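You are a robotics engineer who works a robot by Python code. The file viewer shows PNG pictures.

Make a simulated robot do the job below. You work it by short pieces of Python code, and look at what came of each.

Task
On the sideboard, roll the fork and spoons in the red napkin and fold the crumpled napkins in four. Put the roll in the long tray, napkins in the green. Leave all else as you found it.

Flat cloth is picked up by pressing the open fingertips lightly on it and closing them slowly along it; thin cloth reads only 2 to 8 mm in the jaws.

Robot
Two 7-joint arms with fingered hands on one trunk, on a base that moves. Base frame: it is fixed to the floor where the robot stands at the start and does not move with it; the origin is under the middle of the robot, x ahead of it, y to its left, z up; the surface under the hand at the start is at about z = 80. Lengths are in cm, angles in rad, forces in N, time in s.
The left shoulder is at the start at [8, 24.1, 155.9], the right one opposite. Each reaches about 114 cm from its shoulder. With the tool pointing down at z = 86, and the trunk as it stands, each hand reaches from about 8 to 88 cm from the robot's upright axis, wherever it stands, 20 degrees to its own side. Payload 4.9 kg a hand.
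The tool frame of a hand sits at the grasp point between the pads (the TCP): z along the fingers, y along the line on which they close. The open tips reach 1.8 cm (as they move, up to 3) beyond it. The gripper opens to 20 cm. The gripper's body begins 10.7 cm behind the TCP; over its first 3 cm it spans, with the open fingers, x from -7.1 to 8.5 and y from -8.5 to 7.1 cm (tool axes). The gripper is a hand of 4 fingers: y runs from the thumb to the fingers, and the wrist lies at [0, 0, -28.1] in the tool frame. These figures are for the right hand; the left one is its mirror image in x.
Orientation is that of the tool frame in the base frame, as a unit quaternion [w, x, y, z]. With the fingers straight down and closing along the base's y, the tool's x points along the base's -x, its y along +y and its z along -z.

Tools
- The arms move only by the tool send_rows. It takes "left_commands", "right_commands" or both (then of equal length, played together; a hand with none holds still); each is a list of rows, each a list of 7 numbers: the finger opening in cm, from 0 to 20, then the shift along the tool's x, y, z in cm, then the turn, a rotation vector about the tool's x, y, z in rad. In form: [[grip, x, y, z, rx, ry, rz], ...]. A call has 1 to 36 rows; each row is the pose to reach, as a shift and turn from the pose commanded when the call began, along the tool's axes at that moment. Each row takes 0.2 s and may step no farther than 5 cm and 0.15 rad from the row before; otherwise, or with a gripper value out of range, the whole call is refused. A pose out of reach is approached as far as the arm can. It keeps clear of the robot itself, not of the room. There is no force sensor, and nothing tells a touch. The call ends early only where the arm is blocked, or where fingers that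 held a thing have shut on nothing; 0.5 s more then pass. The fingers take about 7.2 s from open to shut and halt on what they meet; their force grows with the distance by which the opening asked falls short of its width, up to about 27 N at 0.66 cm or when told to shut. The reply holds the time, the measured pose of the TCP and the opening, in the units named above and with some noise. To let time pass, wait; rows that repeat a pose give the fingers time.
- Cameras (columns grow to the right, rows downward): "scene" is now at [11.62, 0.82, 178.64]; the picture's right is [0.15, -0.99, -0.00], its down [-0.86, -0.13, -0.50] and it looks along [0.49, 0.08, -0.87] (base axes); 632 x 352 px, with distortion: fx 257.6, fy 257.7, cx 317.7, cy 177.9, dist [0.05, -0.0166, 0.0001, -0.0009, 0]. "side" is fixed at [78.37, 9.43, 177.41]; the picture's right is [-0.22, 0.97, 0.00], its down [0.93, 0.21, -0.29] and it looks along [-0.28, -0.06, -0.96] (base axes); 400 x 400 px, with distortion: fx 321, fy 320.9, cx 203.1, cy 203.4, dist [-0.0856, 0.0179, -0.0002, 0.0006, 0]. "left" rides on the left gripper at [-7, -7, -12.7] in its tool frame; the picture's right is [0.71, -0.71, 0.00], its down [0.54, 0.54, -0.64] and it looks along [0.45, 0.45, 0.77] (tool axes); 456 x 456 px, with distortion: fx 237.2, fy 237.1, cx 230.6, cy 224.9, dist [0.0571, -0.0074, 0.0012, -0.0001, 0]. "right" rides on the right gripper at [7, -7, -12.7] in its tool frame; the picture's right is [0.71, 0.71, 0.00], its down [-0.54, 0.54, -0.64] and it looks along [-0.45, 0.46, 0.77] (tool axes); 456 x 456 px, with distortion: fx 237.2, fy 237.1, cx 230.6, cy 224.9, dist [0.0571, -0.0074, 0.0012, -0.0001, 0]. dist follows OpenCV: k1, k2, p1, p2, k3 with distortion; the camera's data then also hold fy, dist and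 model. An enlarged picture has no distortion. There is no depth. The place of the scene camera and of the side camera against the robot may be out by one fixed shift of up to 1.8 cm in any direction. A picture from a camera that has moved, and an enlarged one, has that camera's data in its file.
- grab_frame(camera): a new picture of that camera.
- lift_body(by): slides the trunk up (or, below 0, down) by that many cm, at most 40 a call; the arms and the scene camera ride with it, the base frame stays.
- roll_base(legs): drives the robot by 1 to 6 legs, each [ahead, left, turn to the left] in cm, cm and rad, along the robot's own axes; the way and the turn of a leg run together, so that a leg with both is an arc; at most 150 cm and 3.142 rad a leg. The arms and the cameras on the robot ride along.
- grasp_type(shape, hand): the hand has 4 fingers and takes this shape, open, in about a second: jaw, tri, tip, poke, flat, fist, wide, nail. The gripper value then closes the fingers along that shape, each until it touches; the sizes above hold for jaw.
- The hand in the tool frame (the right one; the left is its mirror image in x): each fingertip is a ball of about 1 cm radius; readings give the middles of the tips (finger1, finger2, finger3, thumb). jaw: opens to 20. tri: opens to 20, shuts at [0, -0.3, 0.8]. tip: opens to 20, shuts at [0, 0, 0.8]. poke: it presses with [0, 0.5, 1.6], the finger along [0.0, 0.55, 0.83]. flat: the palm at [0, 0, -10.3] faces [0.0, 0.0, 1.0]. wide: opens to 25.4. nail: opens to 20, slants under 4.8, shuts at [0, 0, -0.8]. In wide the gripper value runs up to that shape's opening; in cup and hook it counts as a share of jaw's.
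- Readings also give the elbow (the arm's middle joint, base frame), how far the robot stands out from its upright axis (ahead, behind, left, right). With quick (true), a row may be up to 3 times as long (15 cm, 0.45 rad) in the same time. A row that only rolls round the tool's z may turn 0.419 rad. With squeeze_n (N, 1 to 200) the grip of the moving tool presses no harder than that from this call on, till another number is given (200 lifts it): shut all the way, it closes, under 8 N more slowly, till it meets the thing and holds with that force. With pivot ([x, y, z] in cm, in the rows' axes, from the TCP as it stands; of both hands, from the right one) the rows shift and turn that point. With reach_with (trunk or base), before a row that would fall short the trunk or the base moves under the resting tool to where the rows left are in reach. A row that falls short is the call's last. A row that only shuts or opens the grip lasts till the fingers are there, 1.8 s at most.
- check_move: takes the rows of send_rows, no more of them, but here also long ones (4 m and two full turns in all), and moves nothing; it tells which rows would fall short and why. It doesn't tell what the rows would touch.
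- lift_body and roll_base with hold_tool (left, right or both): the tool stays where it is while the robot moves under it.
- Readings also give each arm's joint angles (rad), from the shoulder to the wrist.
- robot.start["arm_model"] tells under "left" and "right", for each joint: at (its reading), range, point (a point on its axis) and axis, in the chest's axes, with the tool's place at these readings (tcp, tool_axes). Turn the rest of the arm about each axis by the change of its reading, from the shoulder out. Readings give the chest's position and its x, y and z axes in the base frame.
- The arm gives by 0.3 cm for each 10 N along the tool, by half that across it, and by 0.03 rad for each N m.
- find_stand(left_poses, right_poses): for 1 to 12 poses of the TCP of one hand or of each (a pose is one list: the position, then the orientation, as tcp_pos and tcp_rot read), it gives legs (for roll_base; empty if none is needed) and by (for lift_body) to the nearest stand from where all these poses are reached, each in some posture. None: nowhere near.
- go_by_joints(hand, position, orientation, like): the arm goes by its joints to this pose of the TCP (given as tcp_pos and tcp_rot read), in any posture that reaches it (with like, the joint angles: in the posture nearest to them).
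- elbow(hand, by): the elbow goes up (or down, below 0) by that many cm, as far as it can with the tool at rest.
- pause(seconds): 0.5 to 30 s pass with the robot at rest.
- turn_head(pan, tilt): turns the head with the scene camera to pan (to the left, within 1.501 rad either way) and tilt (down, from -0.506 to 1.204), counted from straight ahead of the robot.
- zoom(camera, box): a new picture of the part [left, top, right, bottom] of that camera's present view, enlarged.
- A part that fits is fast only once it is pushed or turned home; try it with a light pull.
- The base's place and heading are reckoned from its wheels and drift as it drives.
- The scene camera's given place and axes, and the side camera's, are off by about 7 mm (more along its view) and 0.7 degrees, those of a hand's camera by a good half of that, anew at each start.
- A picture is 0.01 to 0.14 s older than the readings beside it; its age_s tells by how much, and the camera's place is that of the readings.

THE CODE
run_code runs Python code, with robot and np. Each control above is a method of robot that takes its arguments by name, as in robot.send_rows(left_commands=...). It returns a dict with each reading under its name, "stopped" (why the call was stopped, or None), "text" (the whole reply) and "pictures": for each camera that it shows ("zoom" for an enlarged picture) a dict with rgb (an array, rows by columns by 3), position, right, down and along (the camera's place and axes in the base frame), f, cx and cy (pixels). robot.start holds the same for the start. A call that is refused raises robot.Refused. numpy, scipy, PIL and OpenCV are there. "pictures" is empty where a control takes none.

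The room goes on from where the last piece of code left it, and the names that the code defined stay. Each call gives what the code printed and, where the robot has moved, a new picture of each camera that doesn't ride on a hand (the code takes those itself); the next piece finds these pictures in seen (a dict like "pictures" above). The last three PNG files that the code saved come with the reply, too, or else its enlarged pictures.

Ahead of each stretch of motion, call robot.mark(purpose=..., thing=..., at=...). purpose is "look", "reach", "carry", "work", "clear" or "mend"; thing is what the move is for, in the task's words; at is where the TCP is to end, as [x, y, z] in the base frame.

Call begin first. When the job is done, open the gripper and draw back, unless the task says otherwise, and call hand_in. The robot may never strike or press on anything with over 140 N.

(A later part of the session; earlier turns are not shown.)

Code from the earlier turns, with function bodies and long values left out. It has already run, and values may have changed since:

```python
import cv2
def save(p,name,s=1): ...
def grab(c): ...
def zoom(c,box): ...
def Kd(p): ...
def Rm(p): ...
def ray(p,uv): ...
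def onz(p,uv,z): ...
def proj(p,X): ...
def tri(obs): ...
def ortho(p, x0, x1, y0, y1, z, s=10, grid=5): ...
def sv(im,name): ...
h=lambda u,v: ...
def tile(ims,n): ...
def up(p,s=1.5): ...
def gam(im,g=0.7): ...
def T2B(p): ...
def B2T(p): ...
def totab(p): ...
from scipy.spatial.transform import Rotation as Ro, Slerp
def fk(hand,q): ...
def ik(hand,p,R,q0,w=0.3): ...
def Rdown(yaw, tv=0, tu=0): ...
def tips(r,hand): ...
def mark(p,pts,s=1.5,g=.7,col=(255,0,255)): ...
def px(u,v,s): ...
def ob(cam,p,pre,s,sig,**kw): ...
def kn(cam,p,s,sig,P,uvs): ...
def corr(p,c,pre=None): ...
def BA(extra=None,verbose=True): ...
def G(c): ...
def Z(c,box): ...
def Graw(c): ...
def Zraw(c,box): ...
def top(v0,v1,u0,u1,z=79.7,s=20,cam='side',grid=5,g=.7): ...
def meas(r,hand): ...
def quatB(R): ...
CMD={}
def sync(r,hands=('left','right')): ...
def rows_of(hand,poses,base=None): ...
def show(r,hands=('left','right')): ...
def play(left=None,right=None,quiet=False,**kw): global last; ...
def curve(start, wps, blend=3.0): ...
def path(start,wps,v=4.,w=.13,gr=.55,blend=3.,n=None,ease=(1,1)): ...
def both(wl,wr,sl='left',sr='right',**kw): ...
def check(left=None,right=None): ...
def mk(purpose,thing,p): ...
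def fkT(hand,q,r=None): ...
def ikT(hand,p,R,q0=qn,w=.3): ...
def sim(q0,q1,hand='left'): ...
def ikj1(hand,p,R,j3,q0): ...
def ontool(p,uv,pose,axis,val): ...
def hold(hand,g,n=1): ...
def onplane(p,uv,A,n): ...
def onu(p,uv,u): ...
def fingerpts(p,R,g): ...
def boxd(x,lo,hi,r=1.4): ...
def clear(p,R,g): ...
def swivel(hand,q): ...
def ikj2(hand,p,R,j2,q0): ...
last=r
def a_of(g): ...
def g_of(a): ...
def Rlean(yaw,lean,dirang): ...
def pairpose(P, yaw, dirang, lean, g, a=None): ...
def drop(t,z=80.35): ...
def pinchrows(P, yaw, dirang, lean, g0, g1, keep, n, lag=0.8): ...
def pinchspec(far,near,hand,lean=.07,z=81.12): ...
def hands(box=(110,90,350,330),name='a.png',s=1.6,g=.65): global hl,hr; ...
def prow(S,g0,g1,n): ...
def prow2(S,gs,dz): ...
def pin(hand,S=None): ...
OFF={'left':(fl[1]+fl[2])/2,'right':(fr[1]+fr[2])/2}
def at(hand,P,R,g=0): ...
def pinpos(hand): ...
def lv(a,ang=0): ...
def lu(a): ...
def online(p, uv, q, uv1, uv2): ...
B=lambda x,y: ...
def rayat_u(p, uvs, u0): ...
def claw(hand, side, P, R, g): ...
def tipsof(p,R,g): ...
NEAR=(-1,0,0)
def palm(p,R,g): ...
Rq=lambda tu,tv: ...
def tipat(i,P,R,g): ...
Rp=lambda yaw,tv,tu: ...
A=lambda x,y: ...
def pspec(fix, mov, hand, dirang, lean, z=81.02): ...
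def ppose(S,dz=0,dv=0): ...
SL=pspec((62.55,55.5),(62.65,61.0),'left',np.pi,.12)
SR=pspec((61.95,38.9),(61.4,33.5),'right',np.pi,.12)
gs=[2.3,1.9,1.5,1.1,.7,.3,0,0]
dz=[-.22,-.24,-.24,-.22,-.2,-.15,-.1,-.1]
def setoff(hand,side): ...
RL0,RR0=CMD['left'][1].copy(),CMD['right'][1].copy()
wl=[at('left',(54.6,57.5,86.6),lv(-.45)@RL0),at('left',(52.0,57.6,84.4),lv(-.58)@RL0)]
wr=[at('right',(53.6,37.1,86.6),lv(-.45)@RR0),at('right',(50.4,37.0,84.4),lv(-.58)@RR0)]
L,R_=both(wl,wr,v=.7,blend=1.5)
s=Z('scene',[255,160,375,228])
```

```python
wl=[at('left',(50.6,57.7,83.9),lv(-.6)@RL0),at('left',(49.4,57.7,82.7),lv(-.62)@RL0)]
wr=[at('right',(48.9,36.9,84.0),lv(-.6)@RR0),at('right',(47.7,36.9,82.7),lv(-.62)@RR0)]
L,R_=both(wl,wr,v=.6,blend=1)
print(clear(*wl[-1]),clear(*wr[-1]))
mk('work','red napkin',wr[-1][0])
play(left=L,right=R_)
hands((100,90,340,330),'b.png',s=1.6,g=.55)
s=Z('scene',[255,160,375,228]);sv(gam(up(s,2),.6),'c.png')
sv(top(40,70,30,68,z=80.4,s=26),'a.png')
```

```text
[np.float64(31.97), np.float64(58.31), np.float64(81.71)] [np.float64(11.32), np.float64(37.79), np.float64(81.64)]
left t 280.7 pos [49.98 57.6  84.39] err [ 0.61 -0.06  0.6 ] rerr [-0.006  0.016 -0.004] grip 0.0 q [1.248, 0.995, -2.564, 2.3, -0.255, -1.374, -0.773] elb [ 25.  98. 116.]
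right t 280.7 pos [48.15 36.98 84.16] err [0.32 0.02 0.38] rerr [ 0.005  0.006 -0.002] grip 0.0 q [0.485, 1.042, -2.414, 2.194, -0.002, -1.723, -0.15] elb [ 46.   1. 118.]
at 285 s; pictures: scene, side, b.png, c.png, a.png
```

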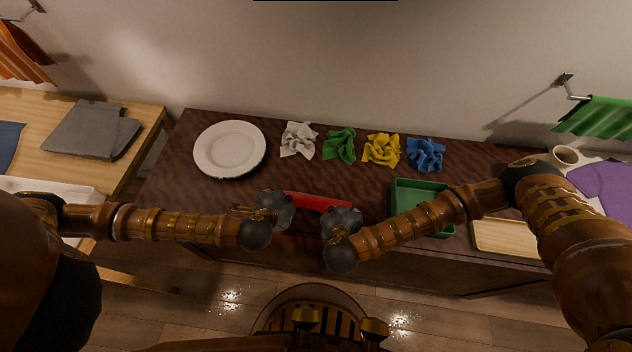

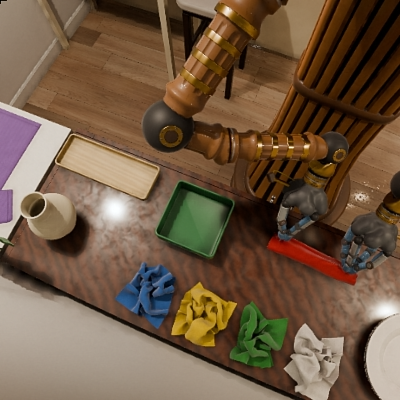

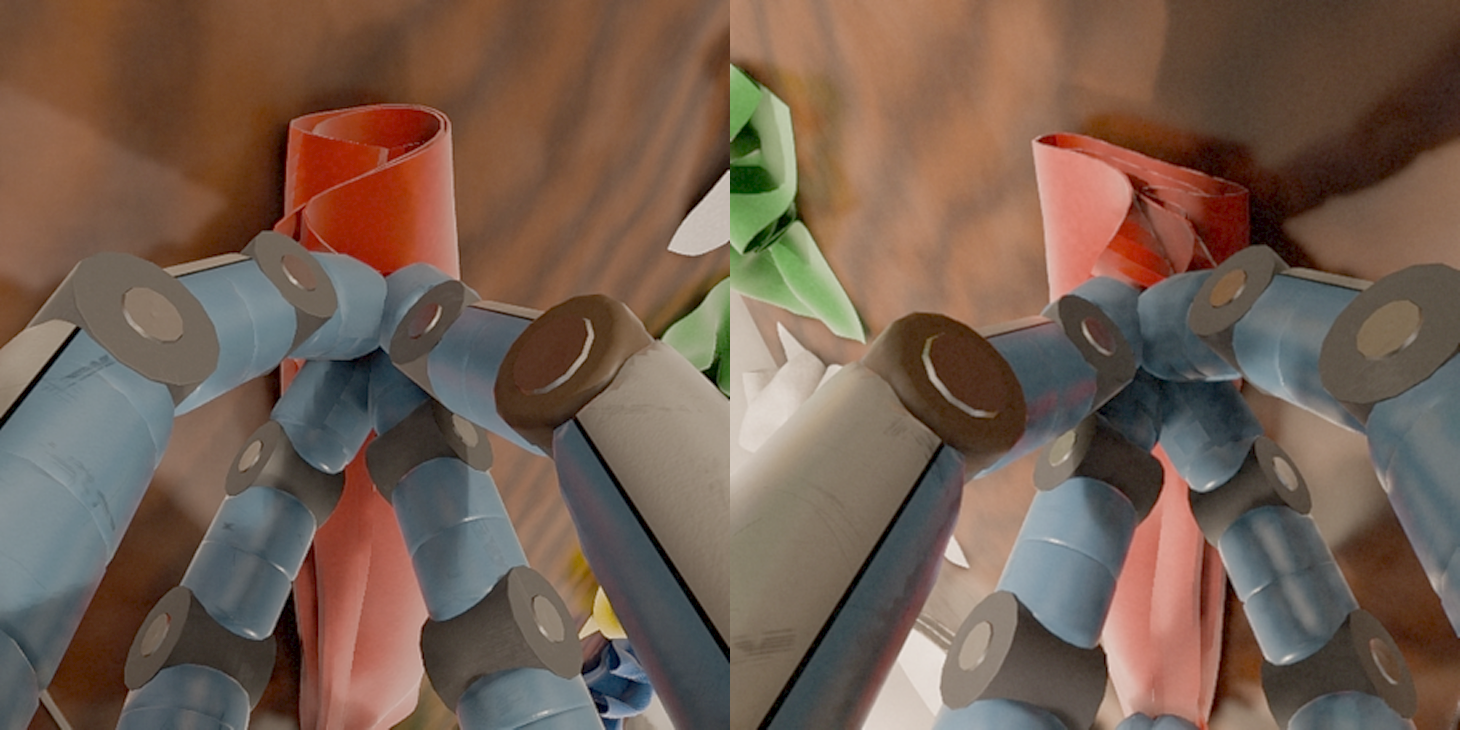

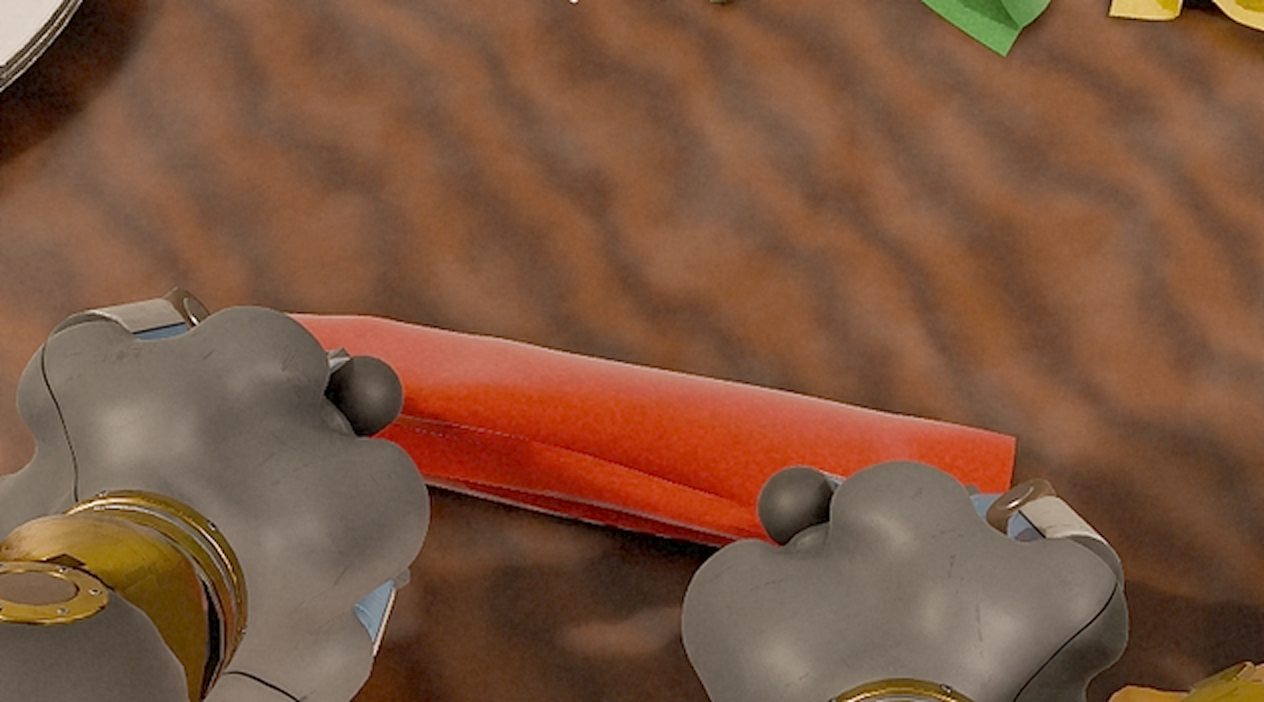

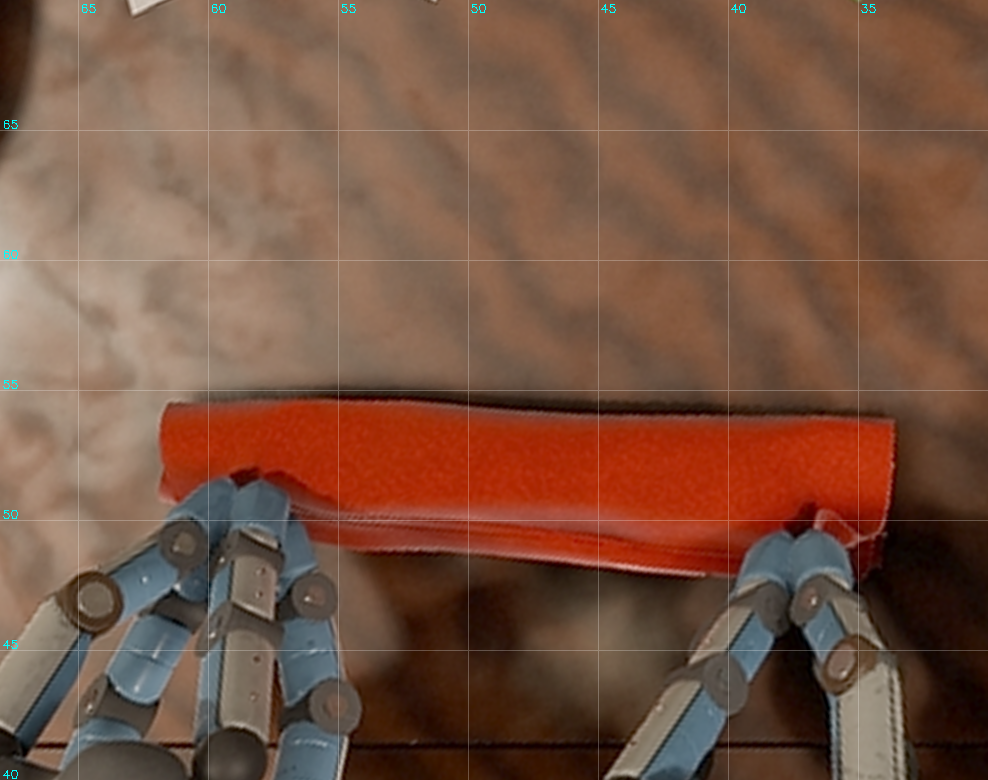

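```python
pl=at('left',(49.9,57.7,83.7),lv(-.6)@RL0);pr=at('right',(48.0,36.9,83.4),lv(-.62)@RR0)
L=path('left',[pl],v=.6)
L+=[(pl[0]+np.array([-.12,0,.1])*k,pl[1],.5*k) for k in range(1,6)]
L+=path(L[-1],[(pl[0]+[-3,0,2.2],pl[1],4.2),(np.array([49.5,57,91]),Rdown(3*np.pi/4,-.1,0),7)],v=2,blend=1.5,ease=(.5,1))
Rr=path('right',[pr],v=.6)
mk('clear','red napkin',L[-1][0])
play(left=L,right=Rr)
hands((100,40,380,320),'b.png',s=1.6,g=.55)
s=Z('scene',[255,160,375,228]);sv(gam(up(s,2),.6),'c.png')
sv(top(40,70,30,68,z=80.4,s=26),'a.png')
```

```text
left t 289.6 pos [50.17 56.99 91.63] err [ 0.67 -0.01  0.63] rerr [ 0.001  0.01  -0.001] grip 7.1 q [1.079, 1.03, -1.967, 2.29, 0.827, -1.637, -1.072] elb [ 33.  96. 118.]
right t 289.6 pos [48.45 36.94 84.83] err [ 0.33 -0.02  0.35] rerr [ 0.001  0.006 -0.004] grip 0.0 q [0.478, 1.058, -2.403, 2.208, 0.017, -1.731, -0.148] elb [ 46.   1. 118.]
at 290 s; pictures: scene, side, b.png, c.png, a.png
```

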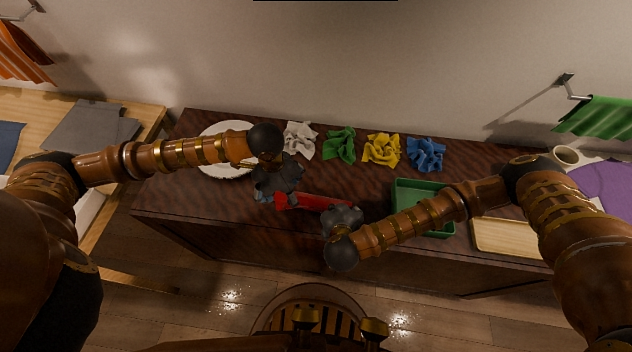

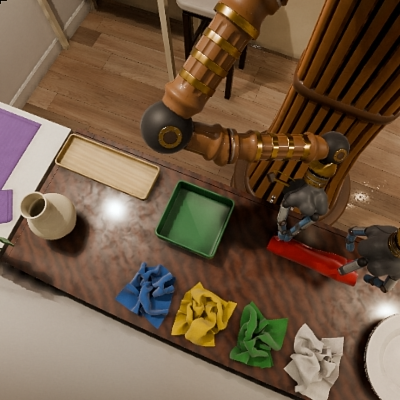

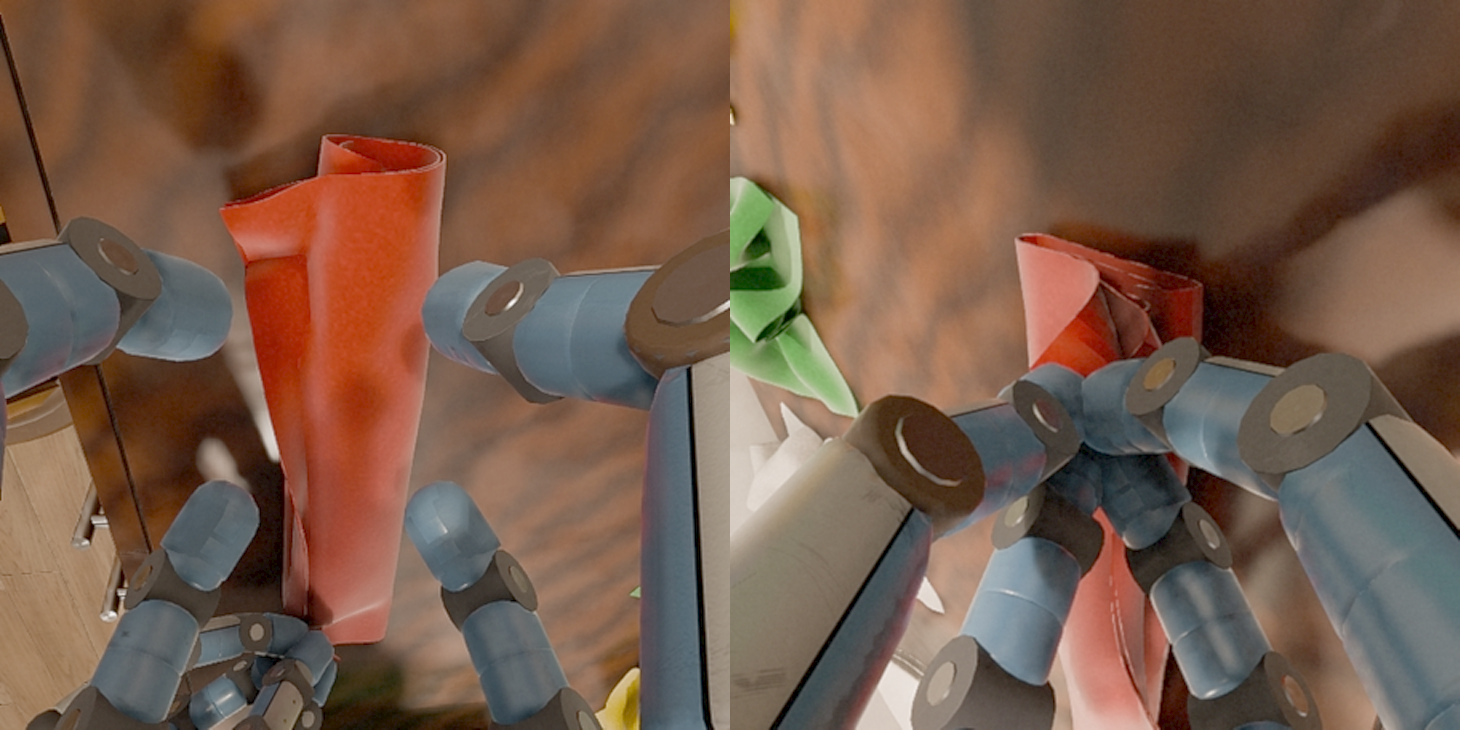

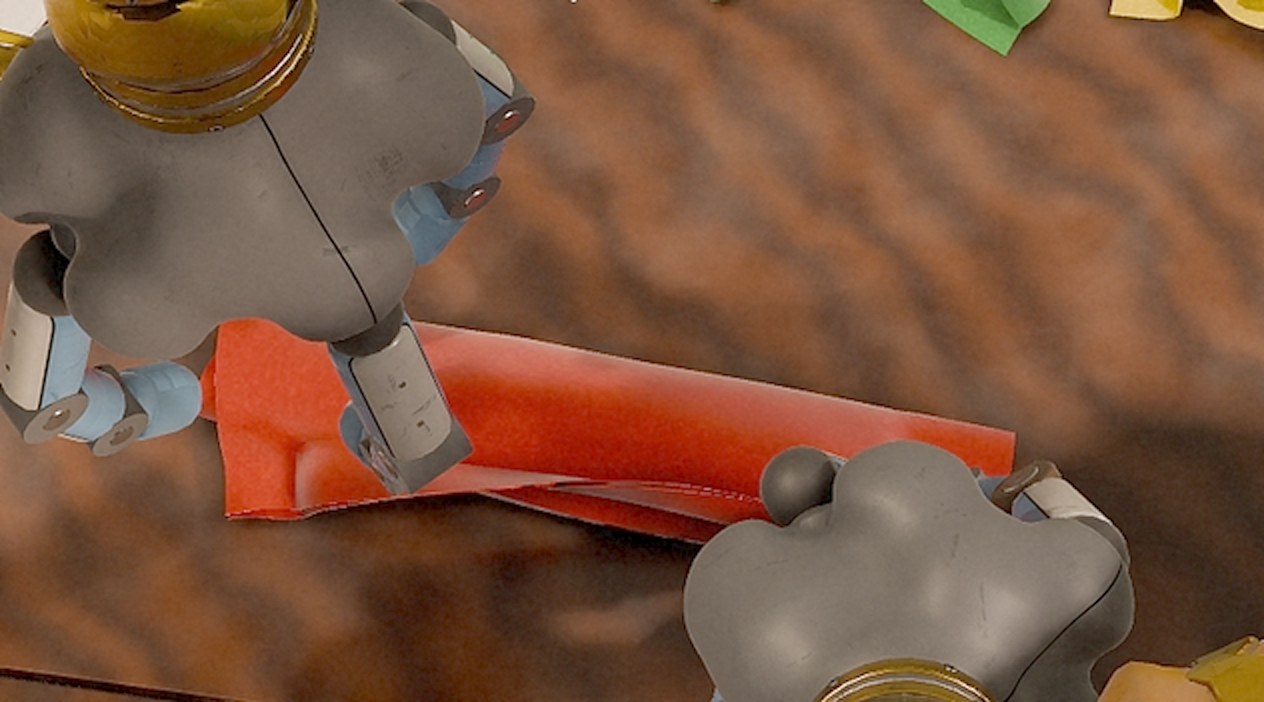

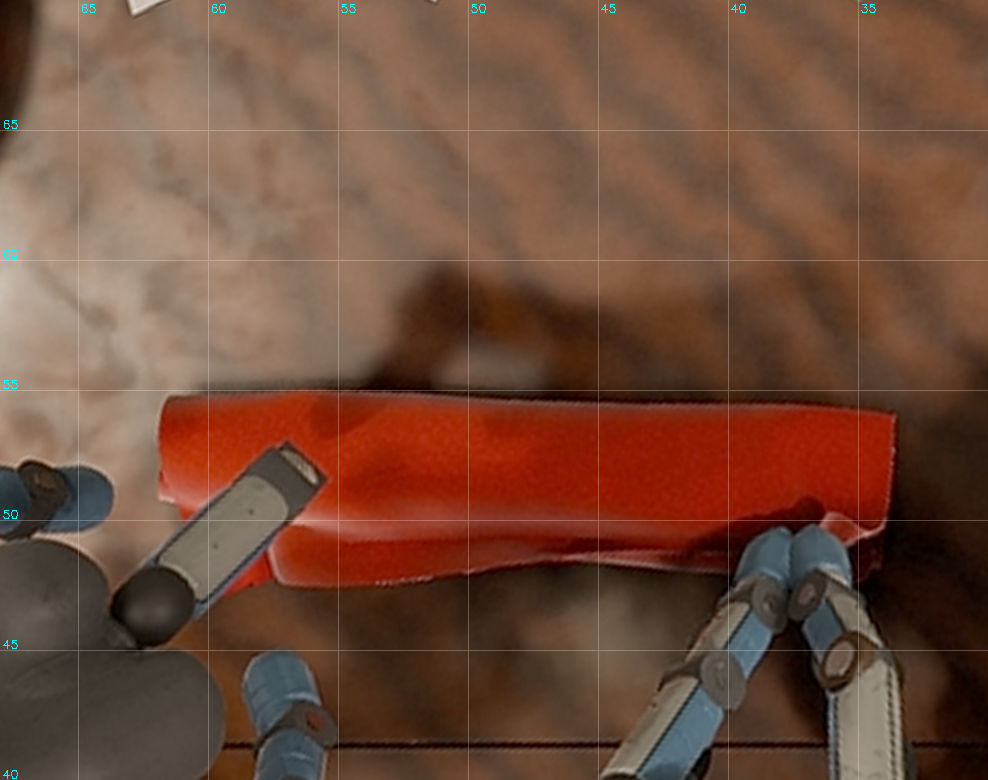

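```python
sync(last,['left','right']);CMD['right'][2]=0;CMD['left'][2]=7
cr=CMD['right']
Rr=[(cr[0]+np.array([-.14,0,.08])*k,cr[1],.5*k) for k in range(1,6)]
hr_=(np.array([51.0,45.5,90.5]),Rdown(np.pi/4-.03,.15,0),10)
Rr+=path(Rr[-1],[(cr[0]+[-3,0,2.0],cr[1],4.2),(cr[0]+[-2,3,5.5],Rdown(np.pi/4,-.4,0),7),hr_],v=2,blend=1.5,ease=(.5,1))
L=path('left',[(np.array([52,68,93.]),Rdown(3*np.pi/4,0,0),5)],v=1.5)
check(left=L+[L[-1]]*(len(Rr)-len(L)),right=Rr)
mk('reach','roll',hr_[0])
play(left=L,right=Rr)
hands((60,40,400,380),'b.png',s=1.6,g=.55)
s=Z('scene',[255,160,375,228]);sv(gam(up(s,2),.6),'c.png')
sv(top(40,70,30,68,z=80.4,s=26),'a.png')
```

```text
every row is in reach
left fingertips at the last pose, as now bent (base frame): [[60.2, 62.0, 92.2], [59.1, 55.7, 92.2], [65.4, 54.6, 92.2], [66.4, 60.9, 92.2]]
right fingertips at the last pose, as now bent (base frame): [[57.0, 35.5, 89.9], [57.0, 37.3, 89.9], [58.2, 36.8, 89.4], [58.3, 35.5, 89.3]]
left t 294.2 pos [52.06 68.05 92.98] err [ 0.06  0.05 -0.02] rerr [0.002 0.006 0.   ] grip 5.15 q [1.257, 1.155, -1.92, 2.222, 1.033, -1.569, -1.318] elb [ 28. 102. 124.]
right t 294.2 pos [50.99 45.52 90.54] err [-0.01  0.02  0.04] rerr [ 0.002 -0.001  0.006] grip 9.95 q [0.412, 1.084, -1.763, 1.881, 1.196, -1.557, -0.812] elb [ 49.   4. 121.]
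at 294 s; pictures: scene, side, b.png, c.png, a.png
```

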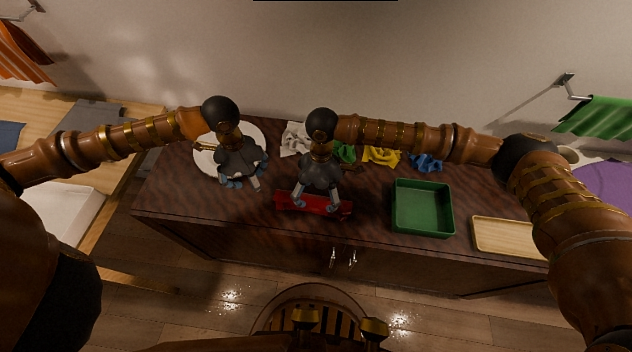

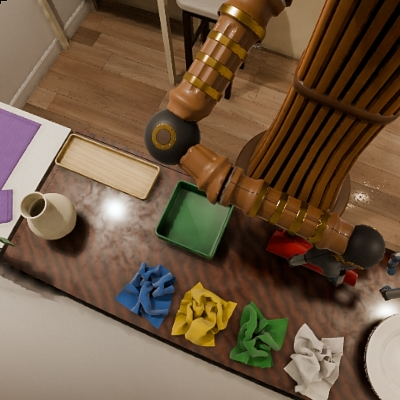

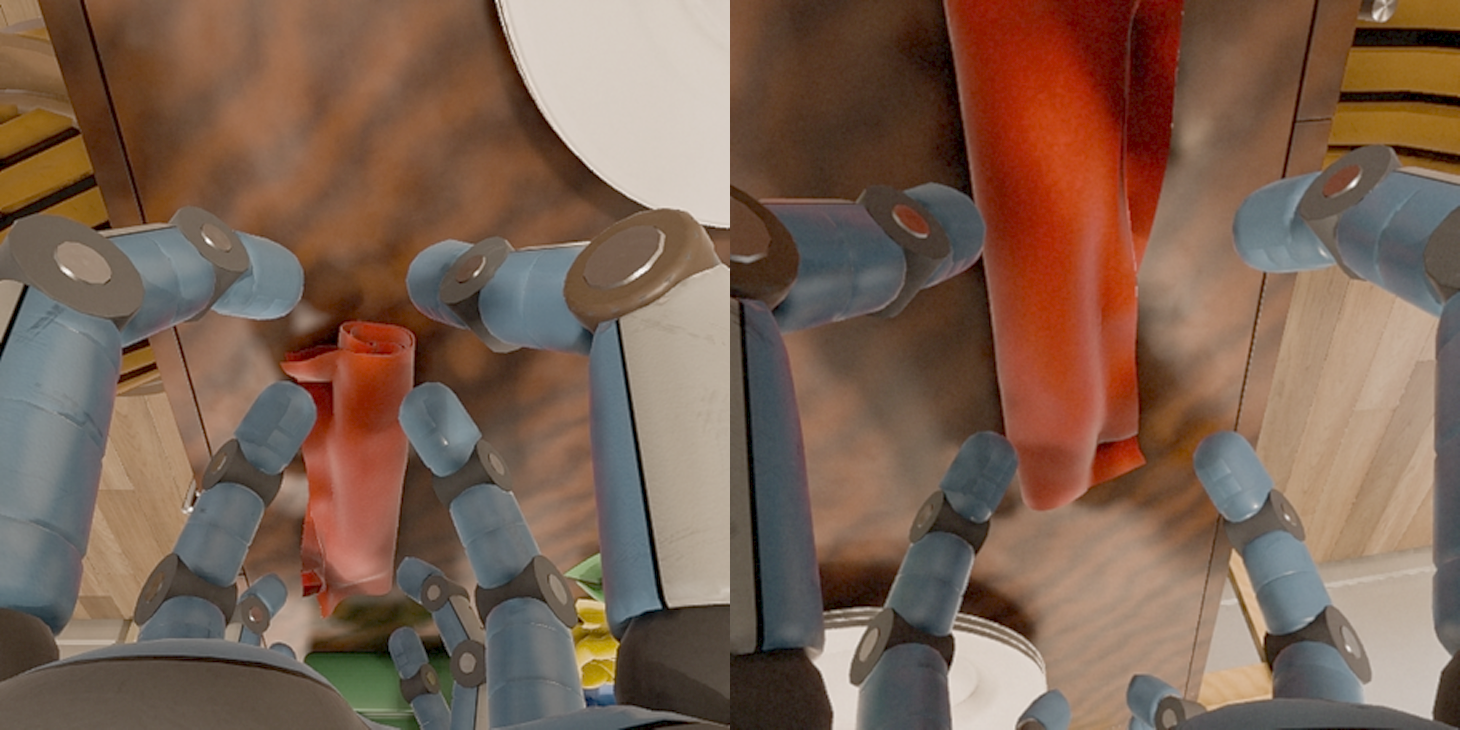

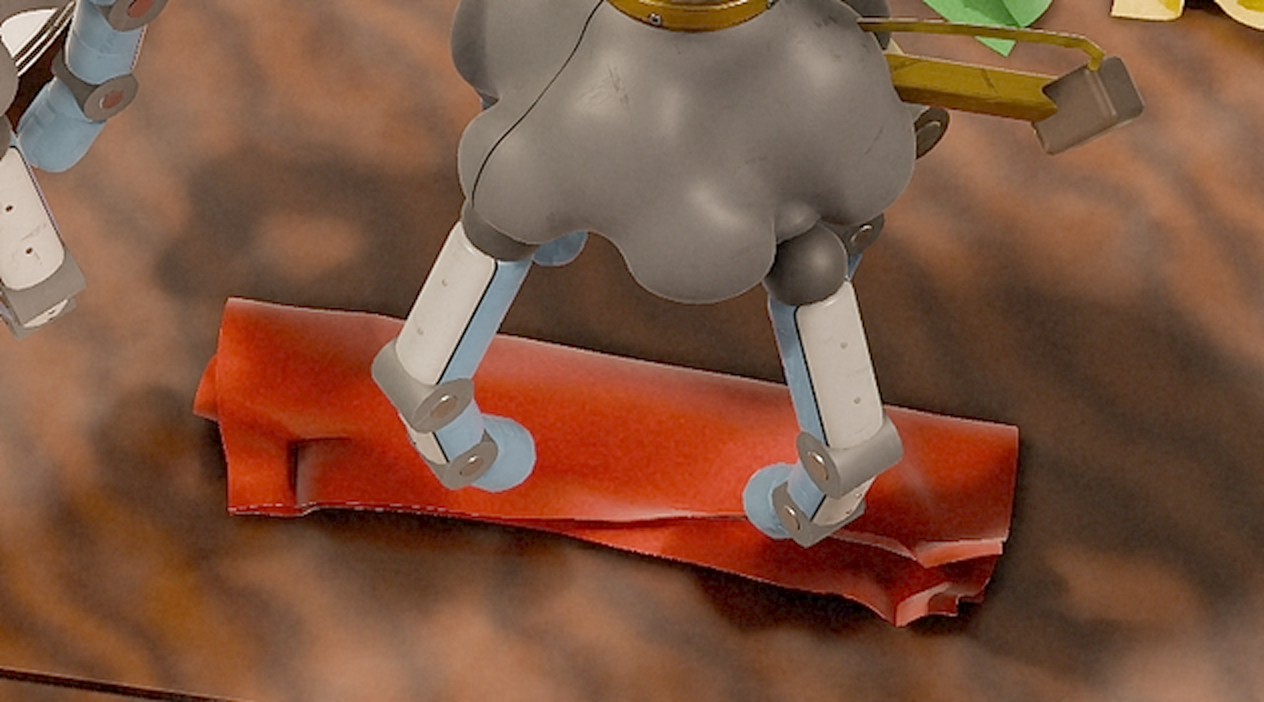

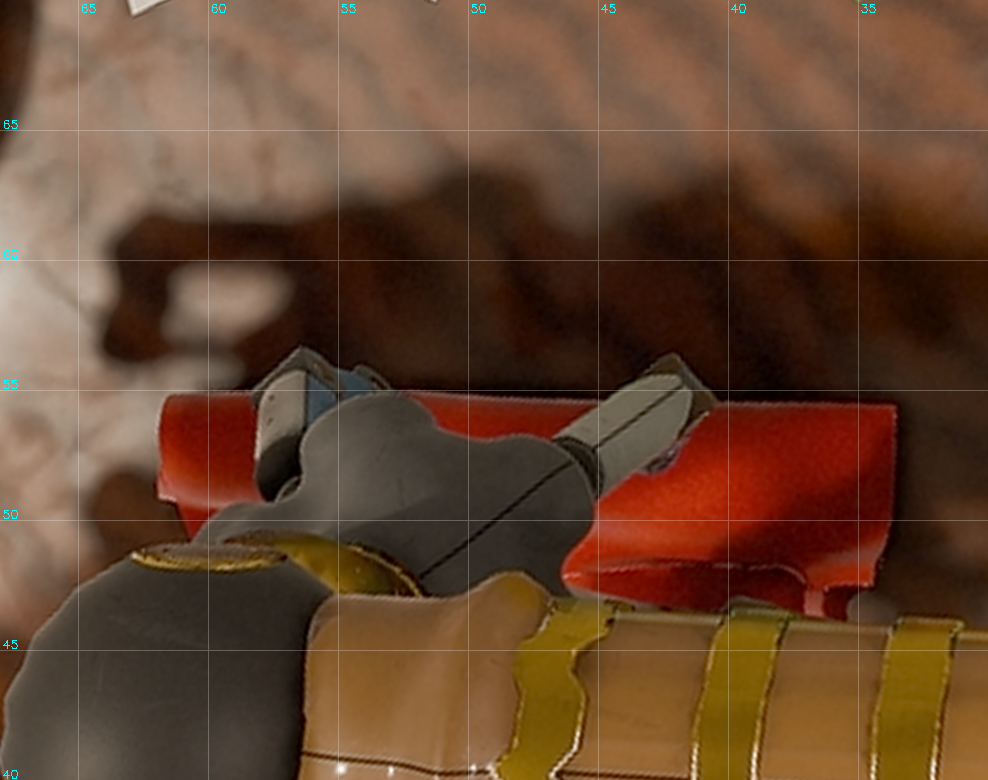

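```python
for uv in [(1135,10),(1122,140),(1128,230),(1136,300),(1138,400)]:
    print('outer edge',[onz(hr,px(uv[0]-730,uv[1],1.6),z).round(1) for z in(81,82,83,84)])
for uv in [(350,507),(480,516),(600,521),(730,516),(860,538)]:
    print('outer edge scene',[onz(s,px(*uv,2),z).round(1) for z in(81,82,83,84)])
for uv in [(948,10),(970,150),(990,300),(1005,430)]:
    print('far side',[onz(hr,px(uv[0]-730,uv[1],1.6),z).round(1) for z in(81,82,83)])
for uv in [(1183,10),(1168,150),(1143,260)]:
    print('inner edge',[onz(hr,px(uv[0]-730,uv[1],1.6),z).round(1) for z in(81,82,83)])
a=Z('left',[195,170,275,250]);b=Z('right',[150,0,290,140])
sv(np.hstack([gam(up(a,1.6),.5),gam(up(b,1.6),.5)]),'a.png')
sv(top(36,62,-45,0,z=82.8,s=24),'b.png')
```

```text
outer edge [array([48.2, 37.2, 81. ]), array([48.4, 37.1, 82. ]), array([48.6, 37.1, 83. ]), array([48.9, 37. , 84. ])]
outer edge [array([48.6, 41.3, 81. ]), array([48.8, 41. , 82. ]), array([49. , 40.8, 83. ]), array([49.2, 40.5, 84. ])]
outer edge [array([48.4, 44.9, 81. ]), array([48.6, 44.5, 82. ]), array([48.8, 44.1, 83. ]), array([49. , 43.7, 84. ])]
outer edge [array([47.9, 48.4, 81. ]), array([48.2, 47.8, 82. ]), array([48.4, 47.3, 83. ]), array([48.6, 46.7, 84. ])]
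outer edge [array([47.7, 54.8, 81. ]), array([47.9, 53.9, 82. ]), array([48.2, 53. , 83. ]), array([48.4, 52.1, 84. ])]
outer edge scene [array([48.3, 55.6, 81. ]), array([47.9, 55.4, 82. ]), array([47.5, 55.2, 83. ]), array([47.1, 55.1, 84. ])]
outer edge scene [array([48.6, 51.2, 81. ]), array([48.2, 51.1, 82. ]), array([47.8, 50.9, 83. ]), array([47.4, 50.8, 84. ])]
outer edge scene [array([49. , 47.1, 81. ]), array([48.6, 47.1, 82. ]), array([48.2, 47. , 83. ]), array([47.8, 46.9, 84. ])]
outer edge scene [array([49.8, 42.8, 81. ]), array([49.4, 42.8, 82. ]), array([49. , 42.8, 83. ]), array([48.6, 42.8, 84. ])]
outer edge scene [array([49.7, 38.4, 81. ]), array([49.3, 38.4, 82. ]), array([48.8, 38.5, 83. ]), array([48.4, 38.5, 84. ])]
far side [array([54.4, 37. , 81. ]), array([54.4, 36.9, 82. ]), array([54.3, 36.9, 83. ])]
far side [array([54.5, 41.2, 81. ]), array([54.4, 41. , 82. ]), array([54.3, 40.7, 83. ])]
far side [array([54.8, 47.6, 81. ]), array([54.7, 47.1, 82. ]), array([54.6, 46.5, 83. ])]
far side [array([55.2, 55.8, 81. ]), array([55.1, 54.9, 82. ]), array([55. , 53.9, 83. ])]
inner edge [array([46.5, 37.3, 81. ]), array([46.8, 37.2, 82. ]), array([47.1, 37.1, 83. ])]
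inner edge [array([46.8, 41.8, 81. ]), array([47.1, 41.5, 82. ]), array([47.3, 41.2, 83. ])]
inner edge [array([47.7, 46.4, 81. ]), array([47.9, 45.9, 82. ]), array([48.1, 45.4, 83. ])]
at 294 s; pictures: a.png, b.png
```

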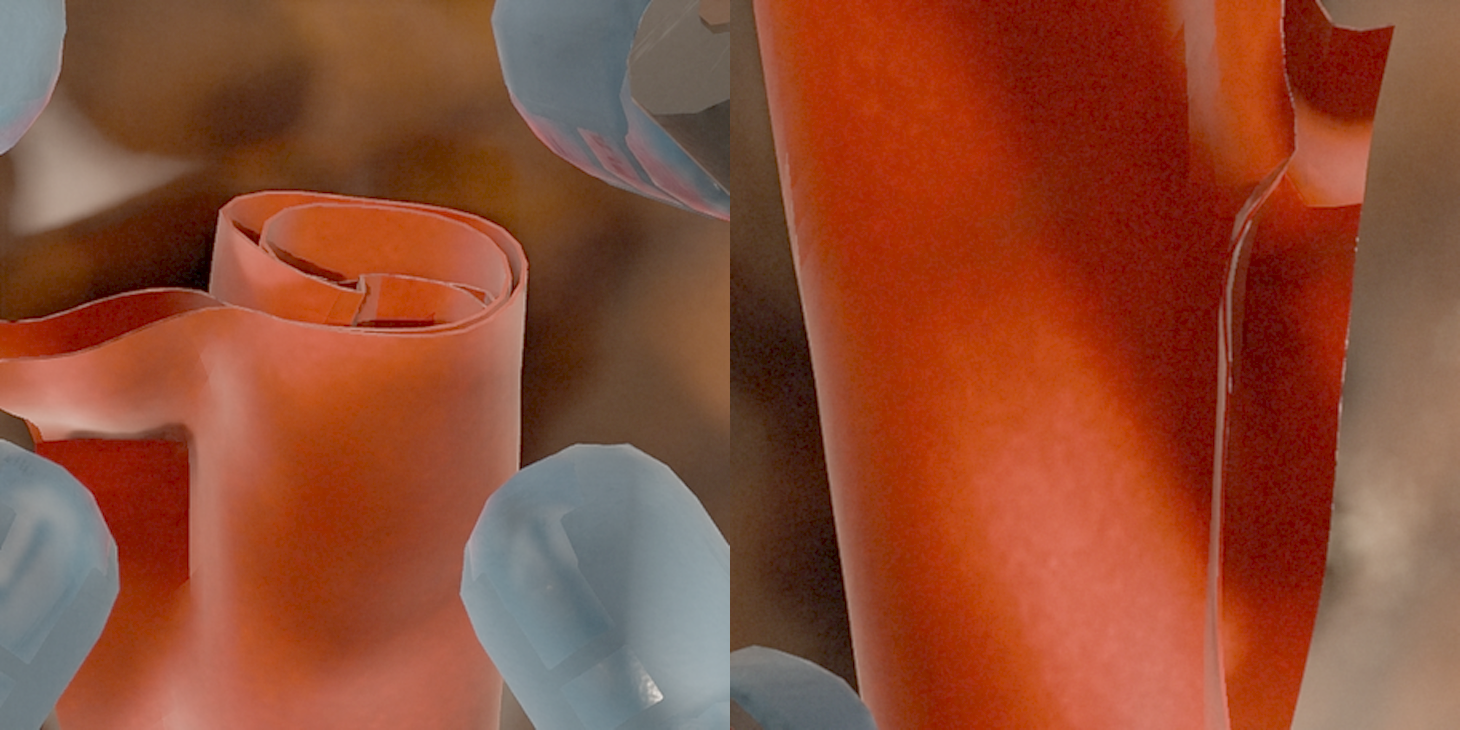

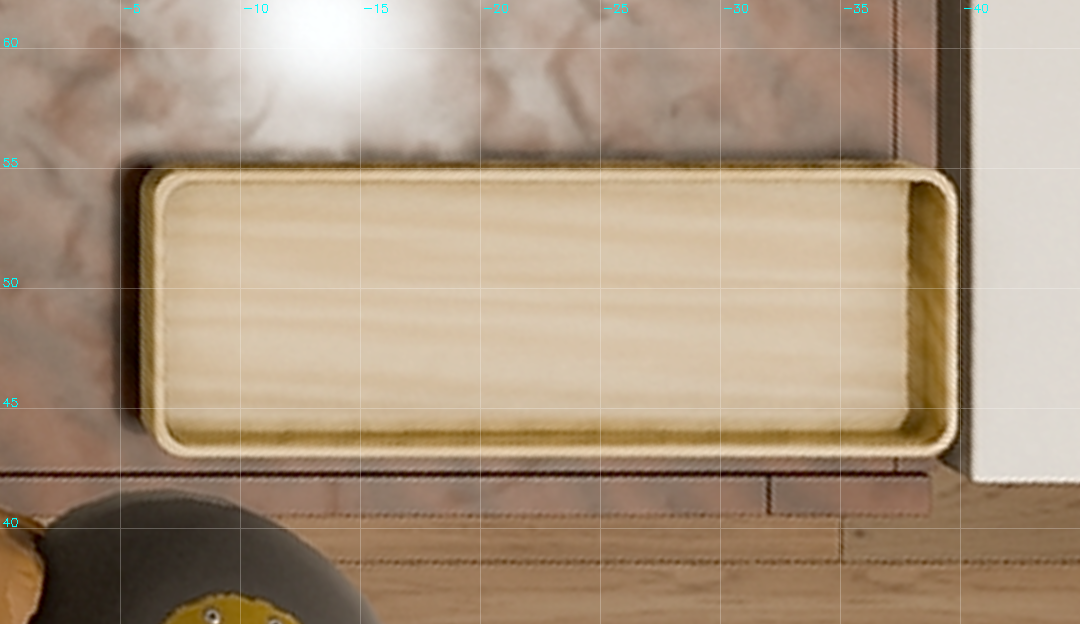

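```python
Rg=Rdown(np.pi/4-.04,.1,0)
Rg=Ro.from_rotvec([0,0,-.04]).as_matrix()@Rdown(np.pi/4,.1,0)
C=np.array([51.85,47.7,81.65])
def mid(P,R,g): return (np.array(P,float)-R@np.array([0,0,.8]),R,g)
w=[mid(C+[0,0,4],Rg,9.8),mid(C+[0,0,.1],Rg,9.8)]
print(tipsof(*w[-1]).tolist())
Rr=path('right',w,v=[2.5,1],blend=1)
gs=np.linspace(9.8,1.0,17)[1:]
Rr+=[mid(C+[.02*k,0,.1-.016*k],Rg,g) for k,g in enumerate(gs)]
mk('reach','roll',w[-1][0])
play(right=Rr,squeeze_n=14)
print(tips(last,'right').round(2),last['right_fingertips'])
hands((60,40,400,380),'b.png',s=1.6,g=.55)
s=Z('scene',[255,160,375,228]);sv(gam(up(s,2),.6),'c.png')
```

```text
[[47.5, 43.7, 82.2], [47.9, 52.0, 82.2], [56.2, 51.7, 81.3], [55.8, 43.4, 81.3]]
right t 300.1 pos [52.23 47.7  82.58] err [0.   0.01 0.27] rerr [-0.001  0.002  0.003] grip 3.0 q [0.347, 1.014, -1.829, 1.728, 1.075, -1.442, -0.838] elb [ 48.   7. 118.]
[[51.08 46.98 82.56]
 [51.38 48.78 82.42]
 [53.42 48.52 82.25]
 [53.24 46.58 82.14]] [[1.33, 0.24, 0.13], [-0.12, 1.35, 0.25], [-1.45, -0.23, 0.21], [0.0, -1.54, 0.33]]
at 301 s; pictures: scene, side, b.png, c.png
```

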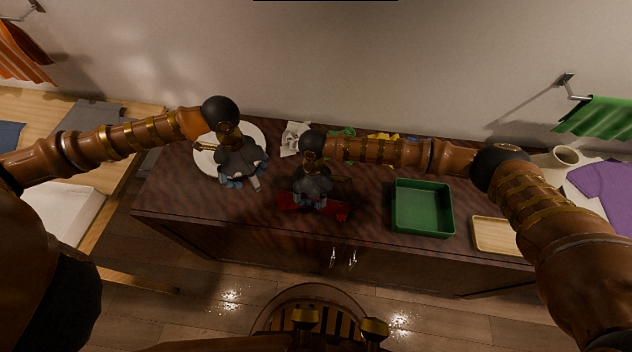

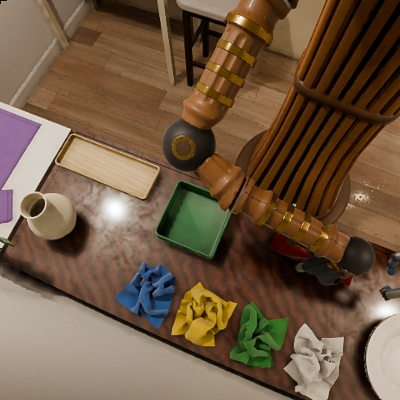

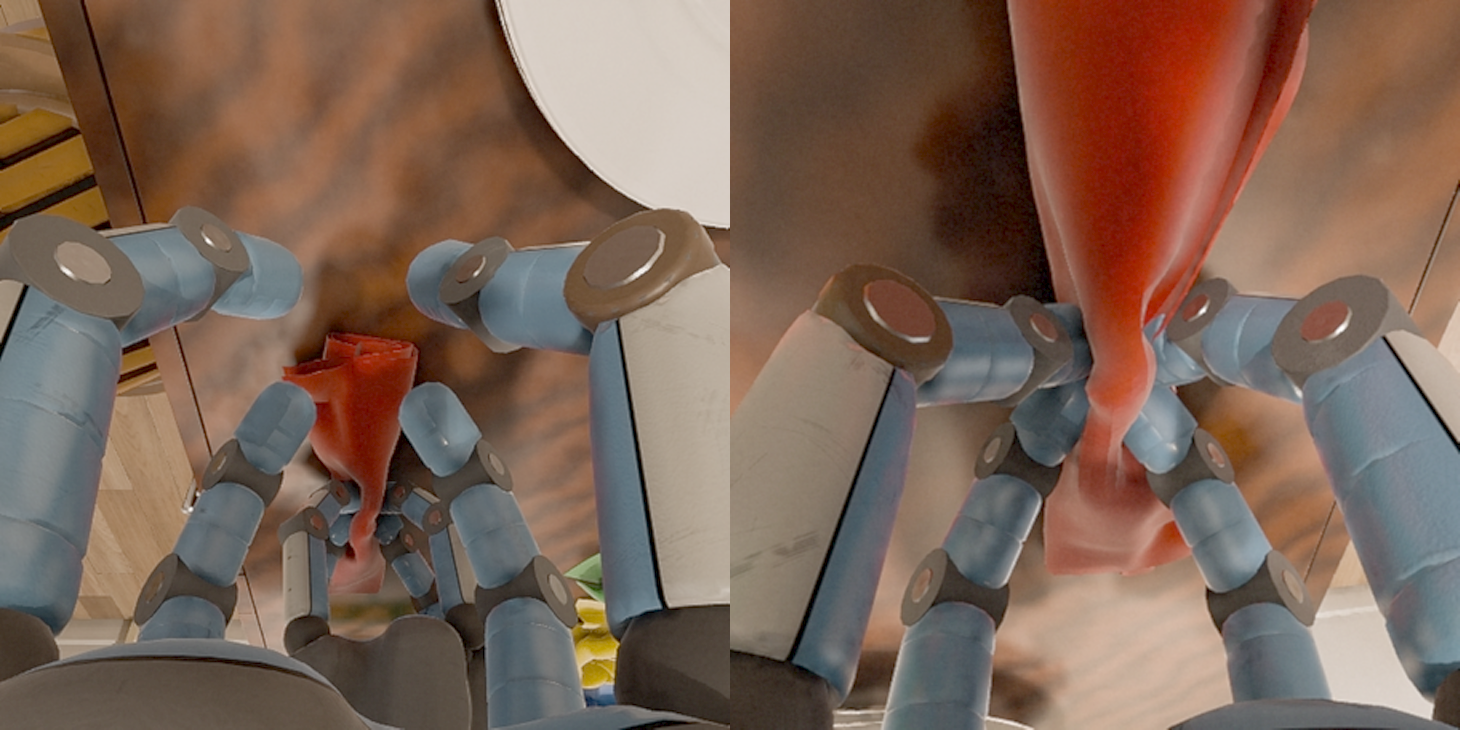

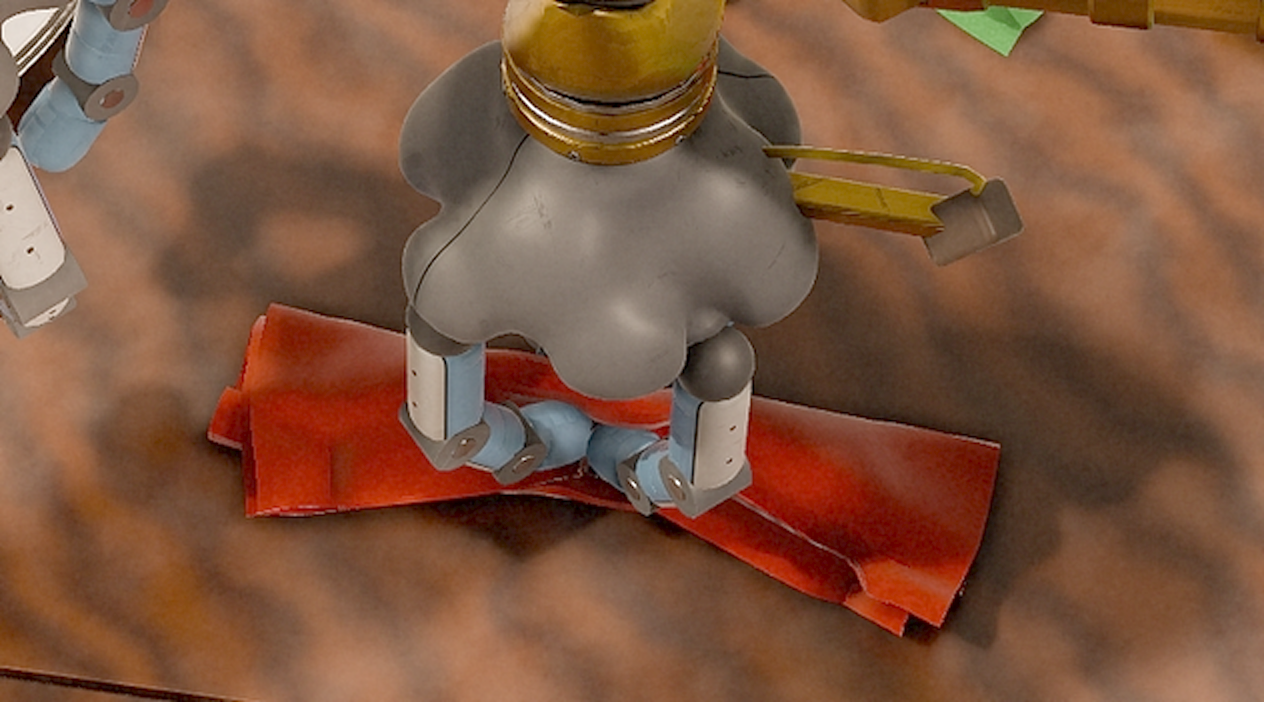

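```python
cr=CMD['right']
Rr=path('right',[(cr[0]+[0,0,3.3],cr[1],0.5)],v=.7)
mk('carry','roll',Rr[-1][0])
play(right=Rr)
print(tips(last,'right').round(2),last['right_fingertips'])
a=Z('left',[170,170,280,290]);b=G('right')
sv(np.hstack([gam(cv2.resize(np.asarray(a['rgb']),(730,730)),.5),gam(up(b,1.6),.5)]),'a.png')
s=Z('scene',[255,160,375,228]);sv(gam(up(s,2),.6),'c.png')
```

```text
right t 302.2 pos [52.2  47.77 85.61] err [-0.03  0.07  0.  ] rerr [-0.     0.002  0.004] grip 2.38 q [0.354, 1.038, -1.798, 1.78, 1.1, -1.487, -0.815] elb [ 49.   7. 120.]
[[51.17 46.84 85.38]
 [51.19 48.83 85.32]
 [53.24 48.59 85.15]
 [53.25 46.56 85.01]] [[1.37, 0.0, 0.33], [-0.01, 1.44, 0.39], [-1.35, -0.14, 0.35], [0.01, -1.64, 0.49]]
at 303 s; pictures: scene, side, a.png, c.png
```

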